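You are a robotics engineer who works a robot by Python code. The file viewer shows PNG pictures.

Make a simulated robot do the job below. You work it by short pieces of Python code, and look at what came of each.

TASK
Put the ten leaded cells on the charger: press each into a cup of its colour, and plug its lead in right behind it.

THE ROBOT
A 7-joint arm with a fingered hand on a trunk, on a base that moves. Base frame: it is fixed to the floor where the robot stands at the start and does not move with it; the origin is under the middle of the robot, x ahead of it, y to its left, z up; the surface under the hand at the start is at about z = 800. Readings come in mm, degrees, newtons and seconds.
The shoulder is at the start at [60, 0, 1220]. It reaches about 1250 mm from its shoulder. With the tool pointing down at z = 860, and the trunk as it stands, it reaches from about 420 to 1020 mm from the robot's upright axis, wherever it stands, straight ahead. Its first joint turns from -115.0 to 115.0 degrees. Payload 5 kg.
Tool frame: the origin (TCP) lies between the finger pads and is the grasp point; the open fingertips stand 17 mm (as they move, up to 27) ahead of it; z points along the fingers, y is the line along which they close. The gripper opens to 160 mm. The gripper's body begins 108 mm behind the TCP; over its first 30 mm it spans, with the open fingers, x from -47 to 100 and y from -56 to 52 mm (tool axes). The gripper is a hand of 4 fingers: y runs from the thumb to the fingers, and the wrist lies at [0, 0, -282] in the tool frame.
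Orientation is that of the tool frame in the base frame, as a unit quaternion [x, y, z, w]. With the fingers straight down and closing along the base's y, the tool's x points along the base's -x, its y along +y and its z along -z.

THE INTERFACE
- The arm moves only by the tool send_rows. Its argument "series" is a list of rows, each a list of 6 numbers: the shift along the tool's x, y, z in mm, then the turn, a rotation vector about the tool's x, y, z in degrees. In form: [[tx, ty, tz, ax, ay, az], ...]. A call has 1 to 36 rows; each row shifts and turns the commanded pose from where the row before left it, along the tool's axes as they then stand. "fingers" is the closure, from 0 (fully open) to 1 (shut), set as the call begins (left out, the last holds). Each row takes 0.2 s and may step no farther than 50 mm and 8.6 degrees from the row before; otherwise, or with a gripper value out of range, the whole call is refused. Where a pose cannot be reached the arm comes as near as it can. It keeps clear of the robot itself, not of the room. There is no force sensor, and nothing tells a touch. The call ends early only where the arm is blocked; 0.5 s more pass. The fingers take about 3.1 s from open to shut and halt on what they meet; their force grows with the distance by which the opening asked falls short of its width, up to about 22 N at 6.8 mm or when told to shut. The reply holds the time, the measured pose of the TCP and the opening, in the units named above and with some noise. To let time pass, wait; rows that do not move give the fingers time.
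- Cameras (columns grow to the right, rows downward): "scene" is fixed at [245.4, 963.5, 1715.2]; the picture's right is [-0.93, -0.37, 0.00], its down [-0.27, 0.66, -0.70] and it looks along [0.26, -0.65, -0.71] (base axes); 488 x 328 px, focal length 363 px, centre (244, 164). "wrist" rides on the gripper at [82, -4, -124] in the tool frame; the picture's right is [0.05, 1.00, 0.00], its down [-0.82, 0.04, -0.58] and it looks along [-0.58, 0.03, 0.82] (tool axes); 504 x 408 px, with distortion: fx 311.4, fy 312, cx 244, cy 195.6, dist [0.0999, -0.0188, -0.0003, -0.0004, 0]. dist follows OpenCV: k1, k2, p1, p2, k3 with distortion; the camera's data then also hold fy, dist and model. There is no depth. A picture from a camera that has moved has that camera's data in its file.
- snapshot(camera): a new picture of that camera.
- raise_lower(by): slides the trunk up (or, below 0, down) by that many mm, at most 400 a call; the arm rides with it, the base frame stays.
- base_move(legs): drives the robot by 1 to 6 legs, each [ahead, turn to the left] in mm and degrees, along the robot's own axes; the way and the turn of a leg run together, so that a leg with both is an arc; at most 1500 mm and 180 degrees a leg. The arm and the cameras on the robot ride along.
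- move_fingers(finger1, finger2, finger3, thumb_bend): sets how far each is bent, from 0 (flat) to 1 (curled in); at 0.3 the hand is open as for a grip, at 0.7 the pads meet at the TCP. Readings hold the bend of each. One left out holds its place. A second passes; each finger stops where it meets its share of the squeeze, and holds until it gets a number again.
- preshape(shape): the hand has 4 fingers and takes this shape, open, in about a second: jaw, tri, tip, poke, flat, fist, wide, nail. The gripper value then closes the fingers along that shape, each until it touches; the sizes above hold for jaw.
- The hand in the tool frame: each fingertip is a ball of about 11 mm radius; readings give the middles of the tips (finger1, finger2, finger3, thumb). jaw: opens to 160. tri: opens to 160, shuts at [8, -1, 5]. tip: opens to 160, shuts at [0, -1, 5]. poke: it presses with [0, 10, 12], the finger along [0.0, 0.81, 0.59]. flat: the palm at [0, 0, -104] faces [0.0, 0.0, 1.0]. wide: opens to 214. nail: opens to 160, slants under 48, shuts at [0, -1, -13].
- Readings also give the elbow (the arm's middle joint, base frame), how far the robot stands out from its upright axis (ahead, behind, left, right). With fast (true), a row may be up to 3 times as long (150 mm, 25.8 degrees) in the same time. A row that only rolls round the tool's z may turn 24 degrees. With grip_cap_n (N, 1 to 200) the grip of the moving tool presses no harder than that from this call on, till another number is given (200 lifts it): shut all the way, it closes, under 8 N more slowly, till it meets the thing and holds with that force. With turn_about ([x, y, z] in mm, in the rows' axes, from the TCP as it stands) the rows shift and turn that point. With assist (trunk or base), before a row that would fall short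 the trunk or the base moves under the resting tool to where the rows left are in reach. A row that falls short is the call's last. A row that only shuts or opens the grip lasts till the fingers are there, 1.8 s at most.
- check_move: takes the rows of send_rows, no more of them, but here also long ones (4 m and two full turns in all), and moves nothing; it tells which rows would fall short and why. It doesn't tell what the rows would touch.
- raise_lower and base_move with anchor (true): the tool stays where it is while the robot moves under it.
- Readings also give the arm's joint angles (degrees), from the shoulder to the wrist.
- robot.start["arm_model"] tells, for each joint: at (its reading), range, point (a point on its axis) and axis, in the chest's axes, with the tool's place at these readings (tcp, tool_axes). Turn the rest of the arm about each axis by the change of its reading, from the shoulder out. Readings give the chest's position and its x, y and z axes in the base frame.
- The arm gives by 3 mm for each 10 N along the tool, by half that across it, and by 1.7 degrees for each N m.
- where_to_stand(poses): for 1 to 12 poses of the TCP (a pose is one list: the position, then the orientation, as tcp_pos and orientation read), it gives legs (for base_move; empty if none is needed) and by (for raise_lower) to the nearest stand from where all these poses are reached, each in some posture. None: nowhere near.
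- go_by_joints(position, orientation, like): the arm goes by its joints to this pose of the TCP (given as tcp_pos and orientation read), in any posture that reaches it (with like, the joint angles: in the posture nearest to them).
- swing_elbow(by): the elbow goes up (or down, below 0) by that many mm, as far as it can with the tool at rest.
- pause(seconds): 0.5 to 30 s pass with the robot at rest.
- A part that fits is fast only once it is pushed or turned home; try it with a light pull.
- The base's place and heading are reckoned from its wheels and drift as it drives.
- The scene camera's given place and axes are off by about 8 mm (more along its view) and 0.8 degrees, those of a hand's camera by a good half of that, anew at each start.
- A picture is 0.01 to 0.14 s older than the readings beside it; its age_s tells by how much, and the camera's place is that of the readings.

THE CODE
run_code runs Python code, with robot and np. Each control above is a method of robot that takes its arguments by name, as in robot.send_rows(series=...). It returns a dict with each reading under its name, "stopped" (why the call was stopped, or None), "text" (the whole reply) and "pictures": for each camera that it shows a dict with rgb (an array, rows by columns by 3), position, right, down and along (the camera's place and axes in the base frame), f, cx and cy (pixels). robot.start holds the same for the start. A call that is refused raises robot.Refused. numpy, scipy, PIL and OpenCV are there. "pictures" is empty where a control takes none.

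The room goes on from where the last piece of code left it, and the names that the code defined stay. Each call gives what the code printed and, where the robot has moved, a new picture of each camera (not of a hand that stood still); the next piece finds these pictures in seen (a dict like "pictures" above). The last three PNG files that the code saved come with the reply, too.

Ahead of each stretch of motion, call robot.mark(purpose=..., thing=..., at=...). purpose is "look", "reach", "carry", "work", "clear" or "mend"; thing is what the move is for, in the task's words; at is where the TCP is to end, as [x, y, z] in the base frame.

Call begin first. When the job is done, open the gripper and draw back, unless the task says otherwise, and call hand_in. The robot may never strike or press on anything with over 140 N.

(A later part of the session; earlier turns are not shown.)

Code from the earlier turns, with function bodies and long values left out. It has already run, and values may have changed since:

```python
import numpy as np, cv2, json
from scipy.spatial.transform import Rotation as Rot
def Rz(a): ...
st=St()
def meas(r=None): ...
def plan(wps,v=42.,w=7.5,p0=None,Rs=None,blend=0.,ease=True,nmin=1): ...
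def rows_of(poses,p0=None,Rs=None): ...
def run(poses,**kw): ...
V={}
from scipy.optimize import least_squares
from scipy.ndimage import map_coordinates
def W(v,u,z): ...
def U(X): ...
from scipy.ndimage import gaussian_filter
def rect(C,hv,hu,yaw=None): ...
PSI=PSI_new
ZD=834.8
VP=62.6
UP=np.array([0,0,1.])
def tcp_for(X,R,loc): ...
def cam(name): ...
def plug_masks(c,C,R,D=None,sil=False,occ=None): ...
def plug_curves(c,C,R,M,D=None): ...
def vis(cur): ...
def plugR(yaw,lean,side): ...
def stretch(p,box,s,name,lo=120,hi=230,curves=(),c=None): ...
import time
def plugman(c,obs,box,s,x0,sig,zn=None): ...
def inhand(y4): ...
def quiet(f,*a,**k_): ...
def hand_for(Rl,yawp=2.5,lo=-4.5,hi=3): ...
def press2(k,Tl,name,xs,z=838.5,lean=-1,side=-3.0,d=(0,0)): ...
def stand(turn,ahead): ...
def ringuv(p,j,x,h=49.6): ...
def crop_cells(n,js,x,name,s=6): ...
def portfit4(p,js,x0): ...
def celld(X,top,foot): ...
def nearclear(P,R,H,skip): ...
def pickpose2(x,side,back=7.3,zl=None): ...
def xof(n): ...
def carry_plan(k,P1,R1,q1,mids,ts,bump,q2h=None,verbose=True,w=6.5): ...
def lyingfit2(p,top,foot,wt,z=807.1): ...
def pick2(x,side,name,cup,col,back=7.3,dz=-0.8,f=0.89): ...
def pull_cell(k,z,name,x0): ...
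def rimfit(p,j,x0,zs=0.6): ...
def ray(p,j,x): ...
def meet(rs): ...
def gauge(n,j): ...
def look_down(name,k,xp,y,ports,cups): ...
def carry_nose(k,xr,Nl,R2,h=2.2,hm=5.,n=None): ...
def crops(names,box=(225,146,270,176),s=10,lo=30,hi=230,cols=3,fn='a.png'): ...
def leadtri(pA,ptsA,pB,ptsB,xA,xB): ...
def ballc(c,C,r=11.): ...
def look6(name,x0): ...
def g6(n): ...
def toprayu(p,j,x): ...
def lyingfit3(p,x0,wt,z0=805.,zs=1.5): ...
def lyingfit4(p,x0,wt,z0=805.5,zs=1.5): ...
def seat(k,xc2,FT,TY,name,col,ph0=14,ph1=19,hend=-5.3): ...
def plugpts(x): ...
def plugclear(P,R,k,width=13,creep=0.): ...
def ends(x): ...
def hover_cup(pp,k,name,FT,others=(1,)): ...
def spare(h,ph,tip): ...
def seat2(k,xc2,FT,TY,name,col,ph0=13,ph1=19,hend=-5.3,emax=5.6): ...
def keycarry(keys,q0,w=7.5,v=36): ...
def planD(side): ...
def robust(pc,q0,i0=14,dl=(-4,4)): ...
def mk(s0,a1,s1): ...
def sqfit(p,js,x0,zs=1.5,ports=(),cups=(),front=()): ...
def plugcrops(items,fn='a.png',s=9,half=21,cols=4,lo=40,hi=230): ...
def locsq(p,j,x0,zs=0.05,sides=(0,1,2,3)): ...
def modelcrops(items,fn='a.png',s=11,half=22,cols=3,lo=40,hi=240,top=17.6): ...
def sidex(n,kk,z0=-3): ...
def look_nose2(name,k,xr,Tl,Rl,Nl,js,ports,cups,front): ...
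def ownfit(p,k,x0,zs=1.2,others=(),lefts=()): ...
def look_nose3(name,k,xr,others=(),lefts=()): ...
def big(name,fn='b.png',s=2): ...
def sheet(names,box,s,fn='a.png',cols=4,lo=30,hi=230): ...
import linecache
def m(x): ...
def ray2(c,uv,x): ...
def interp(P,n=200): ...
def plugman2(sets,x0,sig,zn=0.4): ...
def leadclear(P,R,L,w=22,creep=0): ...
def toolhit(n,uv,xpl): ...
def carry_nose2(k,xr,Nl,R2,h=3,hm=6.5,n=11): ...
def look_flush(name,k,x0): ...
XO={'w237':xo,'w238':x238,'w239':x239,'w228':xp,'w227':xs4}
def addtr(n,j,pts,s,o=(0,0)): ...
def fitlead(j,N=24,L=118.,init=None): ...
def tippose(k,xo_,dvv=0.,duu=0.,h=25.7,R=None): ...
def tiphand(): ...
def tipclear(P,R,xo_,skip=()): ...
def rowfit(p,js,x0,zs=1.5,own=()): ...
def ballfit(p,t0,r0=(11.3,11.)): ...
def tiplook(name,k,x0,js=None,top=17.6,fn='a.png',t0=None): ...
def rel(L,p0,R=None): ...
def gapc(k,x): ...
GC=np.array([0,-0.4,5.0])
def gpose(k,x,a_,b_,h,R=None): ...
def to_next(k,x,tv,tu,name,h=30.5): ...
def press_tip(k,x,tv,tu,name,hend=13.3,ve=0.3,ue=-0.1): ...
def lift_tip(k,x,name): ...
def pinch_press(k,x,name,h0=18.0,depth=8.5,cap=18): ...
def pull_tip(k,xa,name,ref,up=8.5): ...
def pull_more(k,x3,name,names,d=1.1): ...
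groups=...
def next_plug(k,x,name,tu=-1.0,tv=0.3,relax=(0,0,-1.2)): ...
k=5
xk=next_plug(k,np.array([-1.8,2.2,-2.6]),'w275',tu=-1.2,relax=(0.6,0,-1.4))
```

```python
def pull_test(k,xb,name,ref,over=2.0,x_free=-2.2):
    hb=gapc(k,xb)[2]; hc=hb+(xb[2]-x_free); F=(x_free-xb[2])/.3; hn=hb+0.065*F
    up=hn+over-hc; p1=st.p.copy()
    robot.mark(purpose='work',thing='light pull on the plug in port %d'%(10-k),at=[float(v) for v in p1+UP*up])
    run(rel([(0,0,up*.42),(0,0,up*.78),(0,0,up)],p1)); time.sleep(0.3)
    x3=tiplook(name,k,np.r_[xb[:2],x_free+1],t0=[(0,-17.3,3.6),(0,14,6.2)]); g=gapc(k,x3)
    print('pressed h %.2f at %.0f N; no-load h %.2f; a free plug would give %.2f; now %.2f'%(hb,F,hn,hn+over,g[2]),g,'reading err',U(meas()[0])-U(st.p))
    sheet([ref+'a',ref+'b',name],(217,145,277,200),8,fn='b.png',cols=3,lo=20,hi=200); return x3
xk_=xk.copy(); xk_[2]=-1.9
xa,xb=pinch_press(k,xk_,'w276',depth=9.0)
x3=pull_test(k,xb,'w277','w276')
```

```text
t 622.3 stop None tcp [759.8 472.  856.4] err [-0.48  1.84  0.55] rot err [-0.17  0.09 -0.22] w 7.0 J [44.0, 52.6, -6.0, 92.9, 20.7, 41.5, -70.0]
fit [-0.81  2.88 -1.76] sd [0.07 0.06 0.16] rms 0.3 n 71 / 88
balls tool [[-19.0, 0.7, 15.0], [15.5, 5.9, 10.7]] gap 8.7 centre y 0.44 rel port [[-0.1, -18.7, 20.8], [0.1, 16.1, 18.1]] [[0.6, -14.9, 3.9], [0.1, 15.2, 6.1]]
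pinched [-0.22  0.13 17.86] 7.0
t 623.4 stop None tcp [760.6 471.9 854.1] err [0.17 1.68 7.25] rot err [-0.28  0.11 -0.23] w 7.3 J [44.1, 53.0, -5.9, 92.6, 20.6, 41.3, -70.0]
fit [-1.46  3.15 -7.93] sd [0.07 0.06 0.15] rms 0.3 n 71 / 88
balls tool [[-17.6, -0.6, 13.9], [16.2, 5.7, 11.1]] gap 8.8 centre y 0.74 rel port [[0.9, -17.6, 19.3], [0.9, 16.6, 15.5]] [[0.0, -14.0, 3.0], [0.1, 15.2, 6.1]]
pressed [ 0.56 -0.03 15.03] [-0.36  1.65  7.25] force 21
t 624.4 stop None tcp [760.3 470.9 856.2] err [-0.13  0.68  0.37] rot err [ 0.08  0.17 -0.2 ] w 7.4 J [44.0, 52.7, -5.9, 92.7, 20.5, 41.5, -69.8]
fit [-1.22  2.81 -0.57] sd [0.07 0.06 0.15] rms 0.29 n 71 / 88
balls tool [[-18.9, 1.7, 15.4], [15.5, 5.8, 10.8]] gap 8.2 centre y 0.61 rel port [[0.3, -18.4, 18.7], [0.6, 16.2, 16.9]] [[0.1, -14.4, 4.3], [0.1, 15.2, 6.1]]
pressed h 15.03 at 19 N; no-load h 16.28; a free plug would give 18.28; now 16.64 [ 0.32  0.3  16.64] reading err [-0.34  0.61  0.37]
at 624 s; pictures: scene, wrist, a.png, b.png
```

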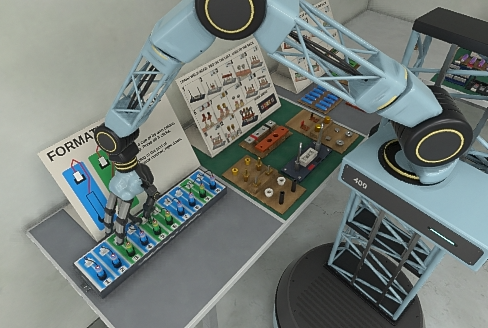

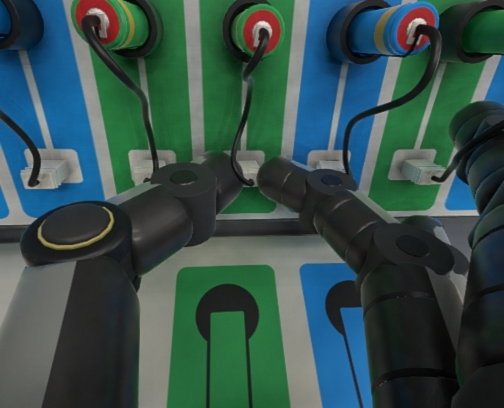

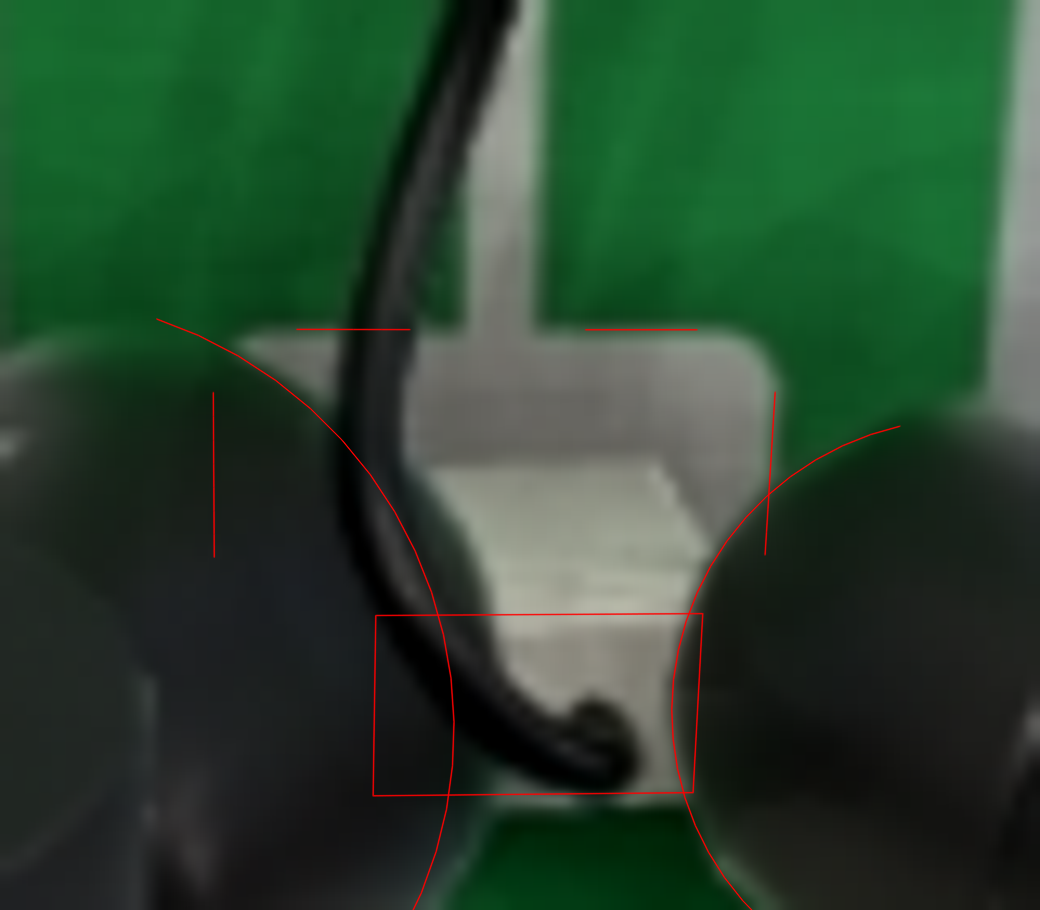

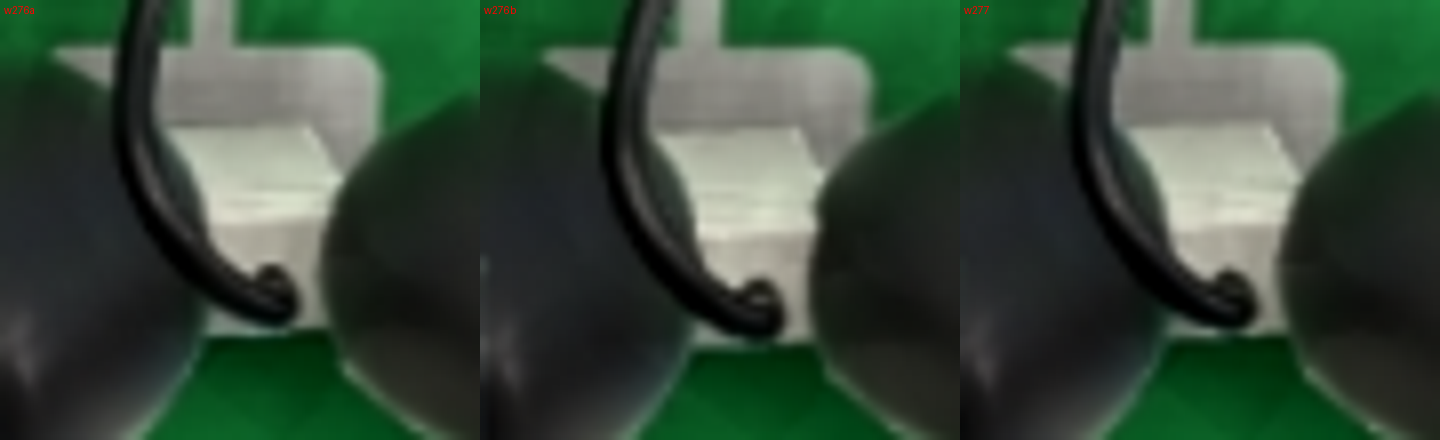

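```python
p1=st.p.copy(); robot.mark(purpose='work',thing='press the plug in port 5 home upright',at=[float(v) for v in p1-UP*9])
run(rel([(-0.1,-1.0,-2),(-0.2,-2.0,-4),(-0.3,-2.2,-6.6),(-0.3,-2.2,-9.2)],p1)); time.sleep(0.3)
xb=tiplook('w278b',k,xb,t0=[(0,-15.5,3.3),(0,15,6.0)]); print('pressed',gapc(k,xb)); V['w278a']=V['w277']
x3=pull_test(k,xb,'w279','w278',x_free=-1.9)
```

```text
t 625.3 stop None tcp [759.8 470.9 854.3] err [0.34 2.68 7.67] rot err [-0.19 -0.02 -0.23] w 7.8 J [44.2, 52.9, -5.8, 92.8, 20.6, 41.1, -70.0]
fit [-1.46  3.24 -8.09] sd [0.16 0.16 0.45] rms 0.39 n 48 / 88
balls tool [[-14.0, 3.0, 12.9], [16.2, 5.9, 11.1]] gap 6.3 centre y 2.03 rel port [[0.2, -16.0, 16.0], [0.6, 14.3, 15.3]] [[-0.8, -12.7, 3.7], [0.1, 15.2, 6.1]]
pressed [ 0.26 -2.33 14.96]
t 627.0 stop None tcp [760.1 470.2 858. ] err [0.64 1.98 1.84] rot err [-0.05  0.07 -0.22] w 6.9 J [44.2, 52.5, -5.8, 93.0, 20.4, 41.4, -69.9]
fit [-0.96  1.87 -1.19] sd [0.07 0.06 0.16] rms 0.3 n 69 / 88
balls tool [[-18.9, 0.3, 14.8], [15.5, 5.9, 10.7]] gap 8.8 centre y 0.41 rel port [[-0.0, -19.7, 20.9], [0.1, 15.0, 17.8]] [[0.2, -13.6, 4.4], [0.1, 15.2, 6.1]]
pressed h 14.96 at 21 N; no-load h 16.31; a free plug would give 18.31; now 17.60 [-0.24 -0.95 17.6 ] reading err [-0.01  2.08  1.84]
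at 627 s; pictures: scene, wrist, a.png, b.png
```

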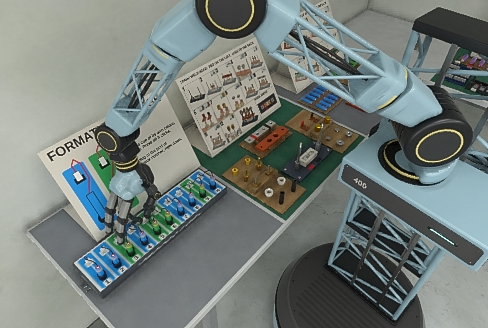

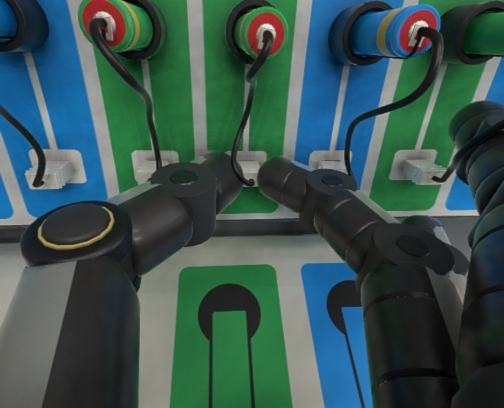

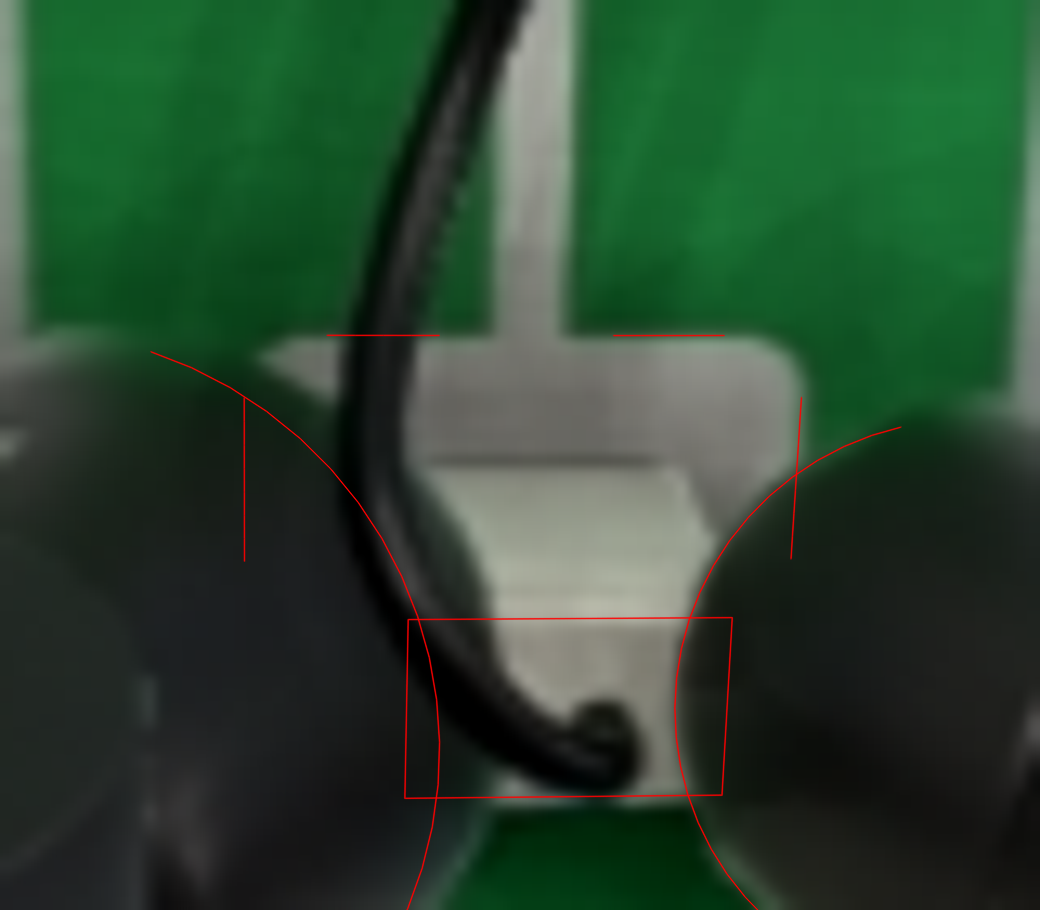

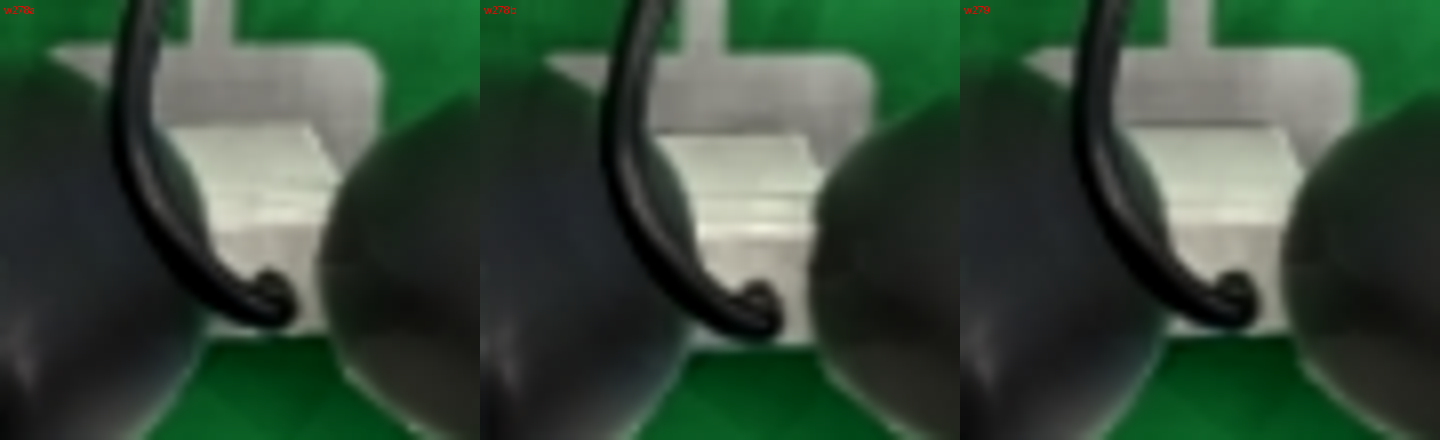

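```python
def reg(n0,n1,box):
    a_=gaussian_filter(np.log(V[n0]['rgb'].mean(2)+15),0.7); b_=gaussian_filter(np.log(V[n1]['rgb'].mean(2)+15),0.7)
    yy,xx=np.mgrid[box[1]:box[3],box[0]:box[2]].astype(float); A=a_[box[1]:box[3],box[0]:box[2]]
    def res(t):
        B=map_coordinates(b_,[yy+t[1],xx+t[0]],order=3); return ((B-B.mean())*t[2]-(A-A.mean())).ravel()
    return least_squares(res,[0,0,1.]).x[:2]
def table(ref,names,kk,rb):
    for n in names:
        q=V[n]; x_=XO[n]; h=U(q['cmd'][0]+q['cmd'][1]@GC)-x_-[VP,46*kk,ZD]
        print(n,'h %.2f v %.2f u %.2f'%(h[2],h[0],h[1]),'off %.2f'%x_[2],'read %.1f'%(q['meas'][0][2]-q['cmd'][0][2]),'root',reg(ref,n,rb).round(2),'thumbcap',reg(ref,n,(163,168,197,188)).round(2),'fingercap',reg(ref,n,(312,171,342,190)).round(2))
table('w271',['w264a','w264b','w265','w266','w267','w268','w269','w270','w271','w272','w273','w274'],4,(241,178,252,192))
print(); table('w276a',['w276a','w276b','w277','w278b','w279'],5,(245,176,256,190))
print(); table('w260a',['w260a','w260b','w261','w262'],3,(241,178,251,191))
print(); table('w257a',['w257a','w257b','w258'],2,(241,175,252,189))
```

```text
w264a h 17.48 v -0.18 u 0.78 off -2.49 read 1.3 root [0. 0.] thumbcap [0. 0.] fingercap [0. 0.]
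w264b h 15.10 v -0.20 u 0.86 off -8.61 read 9.1 root [0. 0.] thumbcap [0. 0.] fingercap [0. 0.]
w265 h 17.51 v -0.16 u 0.85 off -2.03 read 1.4 root [-0. -0.] thumbcap [0. 0.] fingercap [0. 0.]
w266 h 18.59 v -0.16 u 1.22 off -2.00 read 2.9 root [-0.01  0.03] thumbcap [0. 0.] fingercap [0.   0.19]
w267 h 15.43 v -0.33 u 0.36 off -9.24 read 8.0 root [0. 0.] thumbcap [0. 0.] fingercap [0. 0.]
w268 h 16.89 v -0.22 u 0.42 off -2.21 read 3.1 root [0. 0.] thumbcap [0. 0.] fingercap [0. 0.]
w269 h 17.65 v -0.57 u 0.12 off -1.77 read 1.4 root [0. 0.] thumbcap [0. 0.] fingercap [0. 0.]
w270 h 18.67 v -0.23 u 0.24 off -1.28 read 0.1 root [-0. -0.] thumbcap [0. 0.] fingercap [0. 0.]
w271 h 26.21 v -0.00 u 0.19 off -1.83 read 1.7 root [0. 0.] thumbcap [0. 0.] fingercap [0. 0.]
w272 h 21.88 v -1.32 u 0.03 off -2.69 read 2.3 root [0. 0.] thumbcap [0. 0.] fingercap [0. 0.]
w273 h 15.36 v -1.07 u 0.45 off -8.97 read 9.6 root [0. 0.] thumbcap [0. 0.] fingercap [0. 0.]
w274 h 16.69 v -1.90 u 0.52 off -0.30 read -0.0 root [-0. -0.] thumbcap [0. 0.] fingercap [0. 0.]

w276a h 17.86 v -0.22 u 0.13 off -1.76 read 0.5 root [0. 0.] thumbcap [0. 0.] fingercap [0. 0.]
w276b h 15.03 v 0.56 u -0.03 off -7.93 read 7.2 root [0. 0.] thumbcap [0. 0.] fingercap [0. 0.]
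w277 h 16.64 v 0.32 u 0.30 off -0.57 read 0.4 root [0. 0.] thumbcap [0. 0.] fingercap [0. 0.]
w278b h 14.96 v 0.26 u -2.33 off -8.09 read 7.7 root [0. 0.] thumbcap [0. 0.] fingercap [0. 0.]
w279 h 17.60 v -0.24 u -0.95 off -1.19 read 1.8 root [0.   0.99] thumbcap [0. 0.] fingercap [0. 0.]

w260a h 17.18 v -0.51 u 1.11 off -1.92 read 2.0 root [0. 0.] thumbcap [0. 0.] fingercap [0. 0.]
w260b h 14.91 v -0.42 u 0.73 off -8.15 read 8.2 root [0. 0.] thumbcap [0. 0.] fingercap [0. 0.]
w261 h 16.75 v -0.36 u 0.38 off -1.49 read -0.0 root [0. 0.] thumbcap [0. 0.] fingercap [0. 0.]
w262 h 17.05 v -0.43 u 0.31 off -0.69 read -0.9 root [0. 0.] thumbcap [0. 0.] fingercap [ 0.02 -0.01]

w257a h 17.72 v 0.62 u 0.02 off -2.55 read 2.2 root [0. 0.] thumbcap [0. 0.] fingercap [0. 0.]
w257b h 14.41 v 0.89 u 0.34 off -7.74 read 7.6 root [0. 0.] thumbcap [0. 1.] fingercap [ 0.   -0.23]
w258 h 16.41 v 1.03 u 0.62 off -1.24 read 1.1 root [0.   0.99] thumbcap [0. 0.] fingercap [0. 0.]
at 627 s; pictures: none, as the robot has not moved
```

```python
def reg(n0,n1,box):
    a_=gaussian_filter(np.log(V[n0]['rgb'].astype(float).mean(2)+15),0.7); b_=gaussian_filter(np.log(V[n1]['rgb'].astype(float).mean(2)+15),0.7)
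    yy,xx=np.mgrid[box[1]:box[3],box[0]:box[2]].astype(float); A=a_[box[1]:box[3],box[0]:box[2]]
    b_=b_[box[1]-10:box[3]+10,box[0]-10:box[2]+10]; yy-=box[1]-10; xx-=box[0]-10
    def res(t):
        B=map_coordinates(b_,[yy+t[1],xx+t[0]],order=3); return ((B-B.mean())*t[2]-(A-A.mean())).ravel()
    return least_squares(res,[0.01,0.01,1.],diff_step=None).x[:2]
table('w271',['w264a','w264b','w265','w266','w267','w268','w269','w270','w271','w272','w273','w274'],4,(241,178,252,192))
print(); table('w276a',['w276a','w276b','w277','w278b','w279'],5,(245,176,256,190))
print(); table('w260a',['w260a','w260b','w261','w262'],3,(241,178,251,191))
print(); table('w257a',['w257a','w257b','w258'],2,(241,175,252,189))
```

```text
w264a h 17.48 v -0.18 u 0.78 off -2.49 read 1.3 root [-1.09  0.54] thumbcap [-0.65 -0.04] fingercap [-0.43  0.09]
w264b h 15.10 v -0.20 u 0.86 off -8.61 read 9.1 root [0.18 0.63] thumbcap [0.2  0.42] fingercap [0.34 0.  ]
w265 h 17.51 v -0.16 u 0.85 off -2.03 read 1.4 root [-0.43 -0.18] thumbcap [-0.56 -0.07] fingercap [-0.52  0.11]
w266 h 18.59 v -0.16 u 1.22 off -2.00 read 2.9 root [-0.38  0.12] thumbcap [-0.55 -0.08] fingercap [-0.69  0.08]
w267 h 15.43 v -0.33 u 0.36 off -9.24 read 8.0 root [0.39 0.2 ] thumbcap [0.27 0.23] fingercap [ 0.36 -0.02]
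w268 h 16.89 v -0.22 u 0.42 off -2.21 read 3.1 root [ 0.   -0.19] thumbcap [-0.09  0.02] fingercap [-0.29  0.09]
w269 h 17.65 v -0.57 u 0.12 off -1.77 read 1.4 root [-0.21 -0.35] thumbcap [-0.1  -0.05] fingercap [-0.28  0.09]
w270 h 18.67 v -0.23 u 0.24 off -1.28 read 0.1 root [-0.06 -0.17] thumbcap [-0.1  -0.07] fingercap [-0.3   0.09]
w271 h 26.21 v -0.00 u 0.19 off -1.83 read 1.7 root [ 0. -0.] thumbcap [-0. -0.] fingercap [0. 0.]
w272 h 21.88 v -1.32 u 0.03 off -2.69 read 2.3 root [0.3  0.19] thumbcap [0.17 0.01] fingercap [ 0.05 -0.02]
w273 h 15.36 v -1.07 u 0.45 off -8.97 read 9.6 root [0.64 0.39] thumbcap [0.57 0.29] fingercap [ 0.49 -0.06]
w274 h 16.69 v -1.90 u 0.52 off -0.30 read -0.0 root [ 0.06 -0.11] thumbcap [0.06 0.01] fingercap [-0.16  0.05]

w276a h 17.86 v -0.22 u 0.13 off -1.76 read 0.5 root [-0.  0.] thumbcap [-0. -0.] fingercap [0. 0.]
w276b h 15.03 v 0.56 u -0.03 off -7.93 read 7.2 root [0.66 1.79] thumbcap [0.82 0.39] fingercap [ 0.49 -0.05]
w277 h 16.64 v 0.32 u 0.30 off -0.57 read 0.4 root [-0.34  0.58] thumbcap [-0.06  0.14] fingercap [-0.18  0.08]
w278b h 14.96 v 0.26 u -2.33 off -8.09 read 7.7 root [0.38 2.11] thumbcap [0.49 0.39] fingercap [ 0.46 -0.03]
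w279 h 17.60 v -0.24 u -0.95 off -1.19 read 1.8 root [-0.18  0.61] thumbcap [-0.04  0.09] fingercap [0.03 0.1 ]

w260a h 17.18 v -0.51 u 1.11 off -1.92 read 2.0 root [ 0. -0.] thumbcap [-0. -0.] fingercap [-0.  0.]
w260b h 14.91 v -0.42 u 0.73 off -8.15 read 8.2 root [1.4  1.28] thumbcap [0.92 0.24] fingercap [ 0.88 -0.1 ]
w261 h 16.75 v -0.36 u 0.38 off -1.49 read -0.0 root [0.15 0.02] thumbcap [ 0.55 -0.1 ] fingercap [ 0.37 -0.01]
w262 h 17.05 v -0.43 u 0.31 off -0.69 read -0.9 root [ 0.44 -0.2 ] thumbcap [ 0.46 -0.16] fingercap [0.25 0.08]

w257a h 17.72 v 0.62 u 0.02 off -2.55 read 2.2 root [-0.  0.] thumbcap [-0. -0.] fingercap [-0.  0.]
w257b h 14.41 v 0.89 u 0.34 off -7.74 read 7.6 root [1.58 2.32] thumbcap [0.11 0.66] fingercap [1.   0.06]
w258 h 16.41 v 1.03 u 0.62 off -1.24 read 1.1 root [0.49 0.51] thumbcap [-0.39  0.47] fingercap [0.19 0.12]
at 627 s; pictures: none, as the robot has not moved
```

```python
x4=pull_more(k,x3,'w280',['w278b','w279'],d=1.2); print(x4)
```

```text
t 627.5 stop None tcp [760.7 470.2 858.4] err [1.24 1.98 1.04] rot err [-0.05  0.07 -0.22] w 6.9 J [44.1, 52.4, -5.8, 93.0, 20.4, 41.5, -69.8]
fit [-1.39  1.42 -1.34] sd [0.07 0.06 0.15] rms 0.27 n 73 / 88
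balls tool [[-20.3, 0.9, 16.1], [15.5, 5.9, 10.8]] gap 9.0 centre y 0.23 rel port [[0.3, -20.7, 21.6], [0.5, 15.4, 19.1]] [[0.2, -13.6, 4.4], [0.1, 15.2, 6.1]]
asked 1.2 rose by picture 1.34, by readings 0.40 [ 0.19 -0.5  18.94] 6.9
[-1.39  1.42 -1.34]
at 628 s; pictures: scene, wrist, a.png, b.png
```

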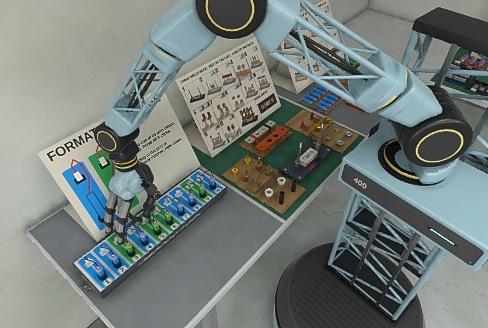

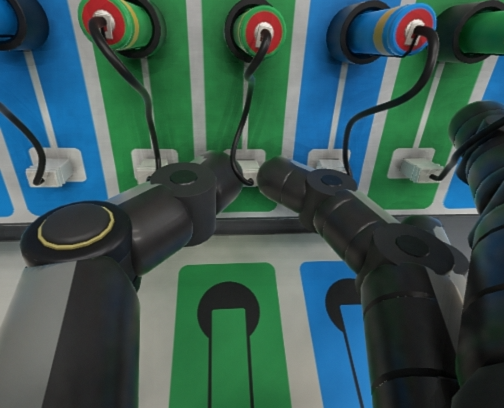

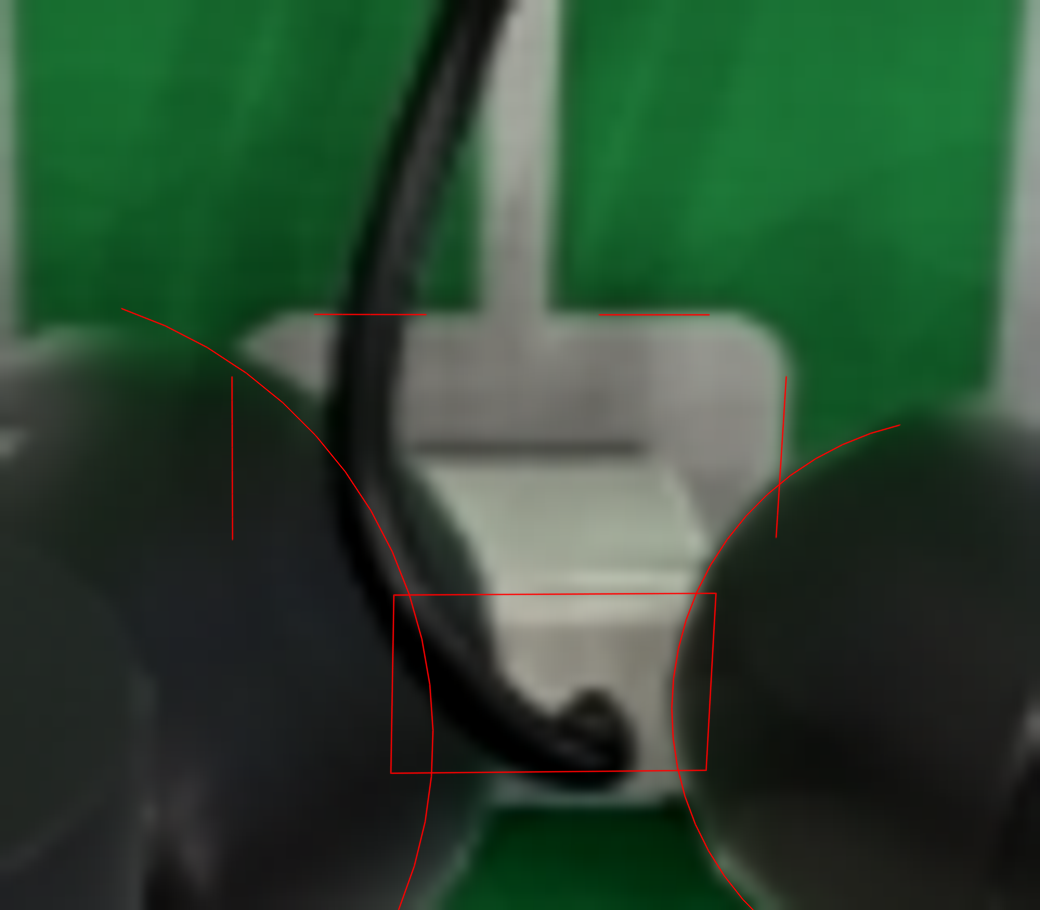

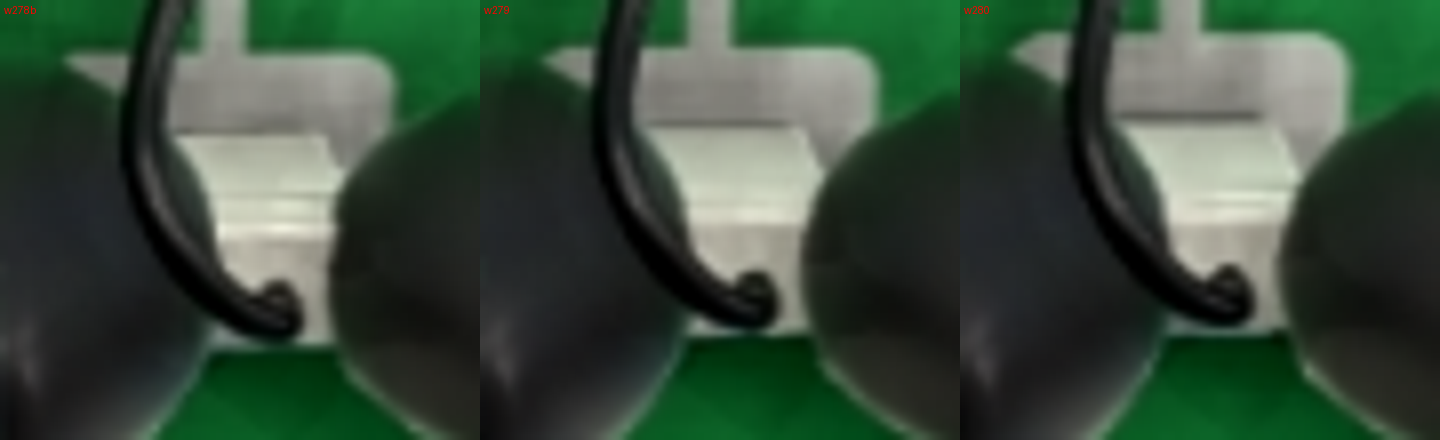

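```python
robot.mark(purpose='work',thing='lift the plug clear of port 5',at=[float(v) for v in st.p+UP*7])
p1=st.p.copy(); run(rel([(0,-0.2,2),(0,-0.5,4.6),(0,-0.7,7.0)],p1)); time.sleep(0.3)
x7=tiplook('w281',k,np.array([-1.3,2,-1.7]),t0=[(0,-14.5,3.6),(0,15.5,6.0)],top=17.6+9); print(gapc(k,x7),U(meas()[0])-U(st.p))
p=V['w281']; c=cam(p)
stretch(p,(215,135,275,195),16,'b.png',20,200,curves=[rect(W(*(x7+[VP,46*k,ZD])),3.3,4.85)],c=c)
```

```text
t 629.1 stop None tcp [759.6 468.6 865.8] err [0.35 1.05 1.44] rot err [-0.24  0.34 -0.22] w 6.9 J [44.2, 51.8, -5.9, 93.2, 20.2, 42.0, -69.7]
fit [-1.84  2.53 -1.48] sd [0.07 0.06 0.17] rms 0.32 n 81 / 88
balls tool [[-14.7, 3.3, 13.1], [15.4, 6.6, 10.5]] gap 6.6 centre y 1.64 rel port [[0.5, -16.7, 26.8], [0.8, 13.6, 25.6]] [[0.2, -13.6, 4.4], [0.1, 15.2, 6.1]]
[ 0.64 -2.31 26.08] [0.01 1.11 1.44]
at 629 s; pictures: scene, wrist, a.png, b.png
```

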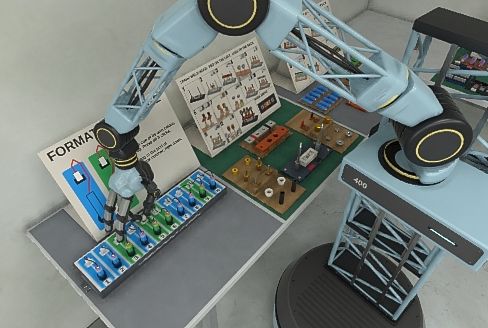

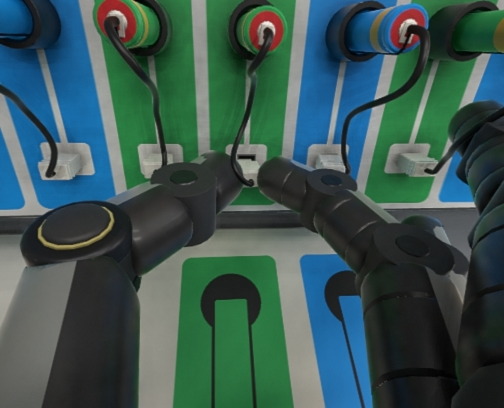

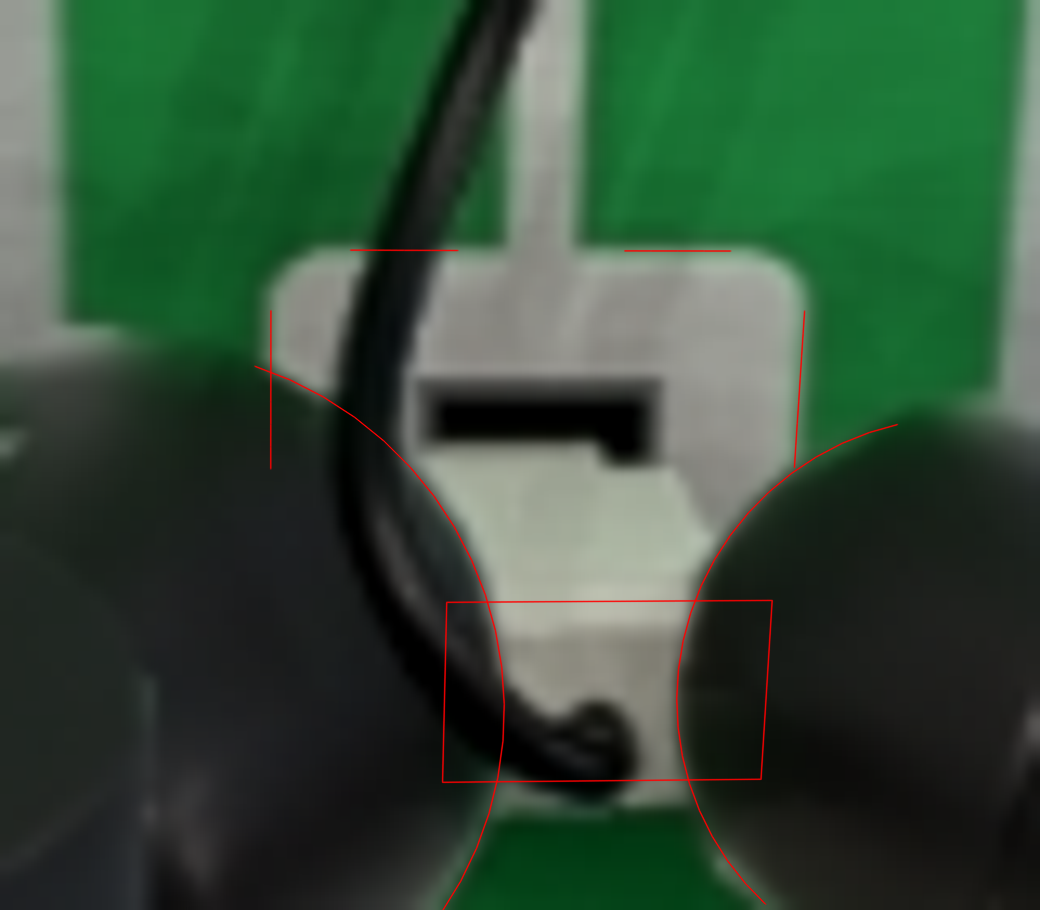

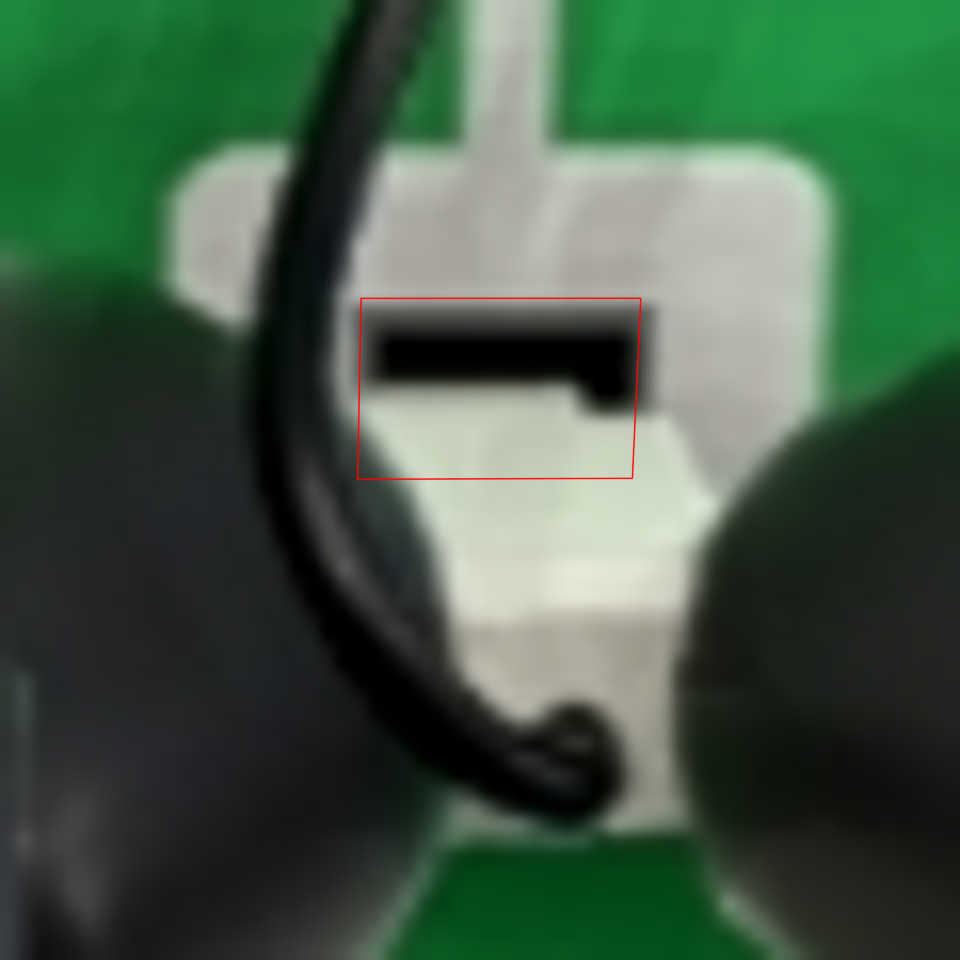

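```python
y6=plugman(c,{'noseR':(578,383),'shR':(672,414),'tf':(None,620),'tb':(None,837),'lead':(573,735)},(215,135),16,np.r_[x7+[VP+1,46*k,ZD+26.5],0,1,3],[2,2,0.7,3,8,6])
Cq,Rq=W(*y6[:3]),plugR(*y6[3:])
stretch(p,(215,135,275,195),16,'b.png',20,200,curves=vis(plug_curves(c,Cq,Rq,plug_masks(c,Cq,Rq)))+[rect(W(*(x7+[VP,46*k,ZD])),3.3,4.85)],c=c)
print('nose',U(plugpts(y6)['nc'])-x7-[VP,46*k,ZD],'top',y6[:3]-x7-[VP,46*k,ZD])
Nl,Tl,Rl=inhand(y6); Rw=plugR(0,0,0)@Rl.T; e=Rot.from_matrix(Rz(-PSI)@Rw@np.diag([-1.,1,-1])).as_euler('ZYX',degrees=True); print(e)
```

```text
[ 62.1  232.42 859.83   0.73   0.08   3.3 ] [ 0.  -0.3 -0.   0.4  0.1  0.4  0.  -0.6  0.2 -0.1  0.   0.2 -0.1  0. ]
nose [ 1.33 -1.47  2.85] top [ 1.34 -0.11 26.51]
[-1.21  9.01  7.34]
at 629 s; pictures: b.png
```

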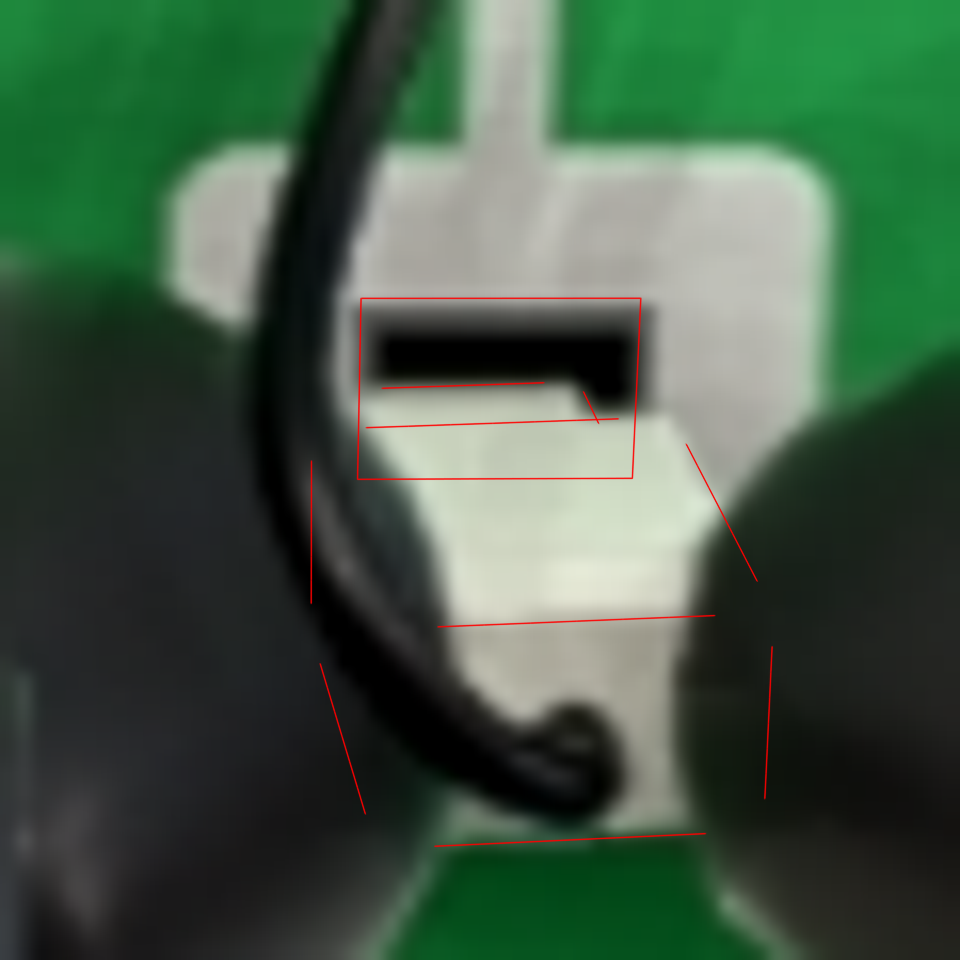

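```python
R5=plugR(-1.2,9,-6.9)
def nosepose(k,x,a_,b_,h,R): return tcp_for(W(*(x+[VP+a_,46*k+b_,ZD+h])),R,Nl),R
x_=np.array([-1.6,2.3,-1.6])
robot.mark(purpose='work',thing='press the plug into port 5 again',at=[float(v) for v in st.p-UP*17])
run([nosepose(k,x_,0.7,-0.6,2.6,plugR(-1.1,9,-5.6)),nosepose(k,x_,0.2,0.1,1.8,R5),nosepose(k,x_,0.2,0.1,0.5,R5)]); time.sleep(0.3)
def noselook(name,k,x):
    x2=tiplook(name,k,x,t0=[(0,-15.5,3.6),(0,14.5,6.0)]); p=V[name]; c=cam(p); Cq,Rq=st.p+st.R@Tl,st.R@Rl
    stretch(p,(215,135,275,195),16,'a.png',20,200,curves=vis(plug_curves(c,Cq,Rq,plug_masks(c,Cq,Rq)))+[rect(W(*(x2+[VP,46*k,ZD])),3.3,4.85)],c=c)
    print('nose rel port',U(st.p+st.R@Nl)-x2-[VP,46*k,ZD],'hand',gapc(k,x2),U(meas()[0])-U(st.p)); return x2
x8=noselook('w282',k,x_)
```

```text
t 629.9 stop None tcp [757.9 470.  863.8] err [-0.44  2.22  1.99] rot err [ 0.26 -0.16 -0.27] w 6.9 J [46.2, 51.2, -3.9, 94.9, 21.9, 39.4, -71.9]
fit [-0.92  2.59 -2.28] sd [0.08 0.06 0.17] rms 0.36 n 72 / 88
balls tool [[-14.7, 3.4, 13.1], [15.6, 5.8, 10.8]] gap 6.4 centre y 1.58 rel port [[-1.5, -16.6, 24.2], [-0.7, 13.8, 25.5]] [[0.2, -13.6, 4.4], [0.1, 15.2, 6.1]]
nose rel port [-0.48 -0.19  1.18] hand [-1.21 -2.17 24.34] [-1.11  1.97  1.99]
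at 630 s; pictures: scene, wrist, a.png
```

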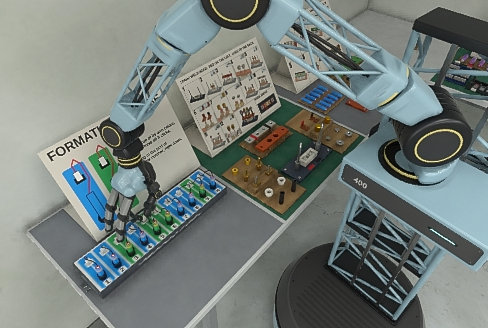

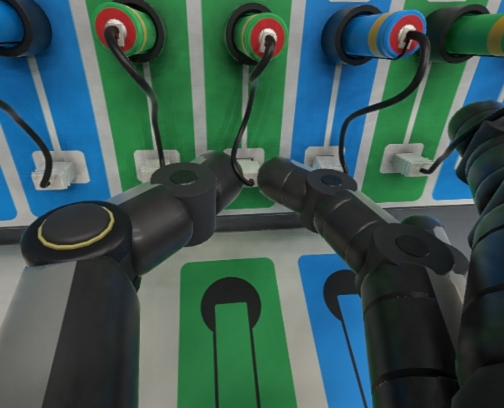

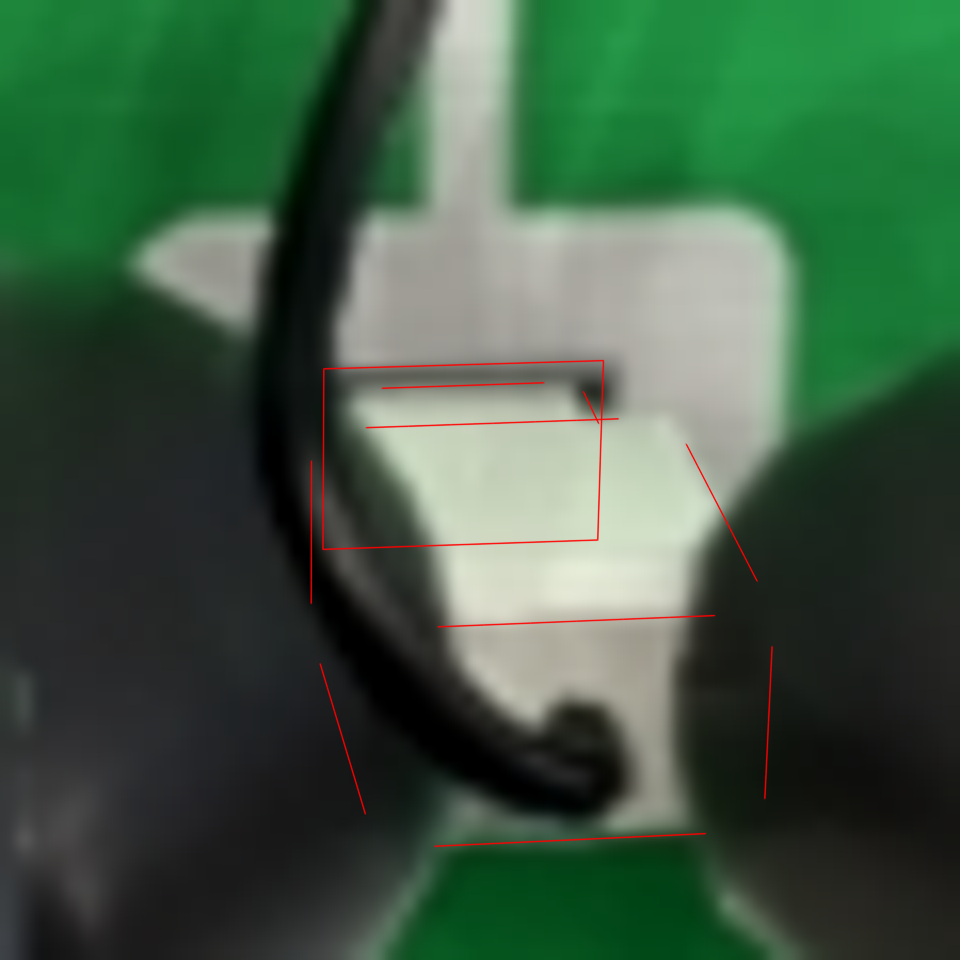

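```python
p1=st.p.copy(); run(rel([(0.7,0.4,-0.6),(0.7,0.4,-2.3),(0.7,0.4,-4.2)],p1)); time.sleep(0.3)
x9=noselook('w283a',k,x8); assert x9[2]>-3.6
n_=U(st.p+st.R@Nl)-x9-[VP,46*k,ZD]; a_,b_=np.clip([0.2-n_[0],0.2-n_[1]],-.6,.6)*.6
p1=st.p.copy(); D=n_[2]+6.7+7.3
run(rel([(a_,b_,-D*f) for f in (.25,.5,.75,1)],p1)); time.sleep(0.4)
xb=tiplook('w283b',k,x9+[0,0,-6],t0=[(0,-14.5,3.3),(0,15.5,6.0)]); print('pressed',gapc(k,xb),xb,U(meas()[0])-U(st.p))
sheet(['w282','w283a','w283b'],(217,145,277,200),8,fn='b.png',cols=3,lo=20,hi=200)
```

```text
t 630.8 stop None tcp [759.1 469.  860.8] err [-0.03  1.05  3.19] rot err [ 0.26 -0.16 -0.27] w 7.0 J [46.2, 51.6, -3.9, 94.5, 21.9, 39.4, -71.9]
fit [-1.51  2.29 -3.4 ] sd [0.08 0.06 0.17] rms 0.42 n 74 / 88
balls tool [[-14.6, 3.4, 13.1], [15.7, 5.9, 10.9]] gap 6.4 centre y 1.66 rel port [[-0.2, -15.8, 21.1], [0.6, 14.6, 22.3]] [[0.2, -13.6, 4.4], [0.1, 15.2, 6.1]]
nose rel port [ 0.81  0.51 -1.9 ] hand [ 0.08 -1.48 21.26] [-0.36  0.99  3.19]
t 632.1 stop None tcp [758.5 469.5 854.1] err [-0.23  1.62  8.59] rot err [ 0.05 -0.01 -0.28] w 8.1 J [46.7, 52.3, -3.5, 94.3, 22.1, 39.0, -72.2]
fit [-1.61  2.63 -8.87] sd [0.07 0.06 0.15] rms 0.25 n 68 / 88
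balls tool [[-13.5, 2.6, 13.0], [16.7, 6.0, 11.1]] gap 6.1 centre y 2.58 rel port [[-0.3, -15.3, 15.4], [0.3, 15.1, 15.6]] [[0.4, -13.2, 3.3], [-0.9, 16.1, 6.5]]
pressed [-0.18 -2.   14.63] [-1.61  2.63 -8.87] [-0.72  1.47  8.59]
at 632 s; pictures: scene, wrist, a.png, b.png
```

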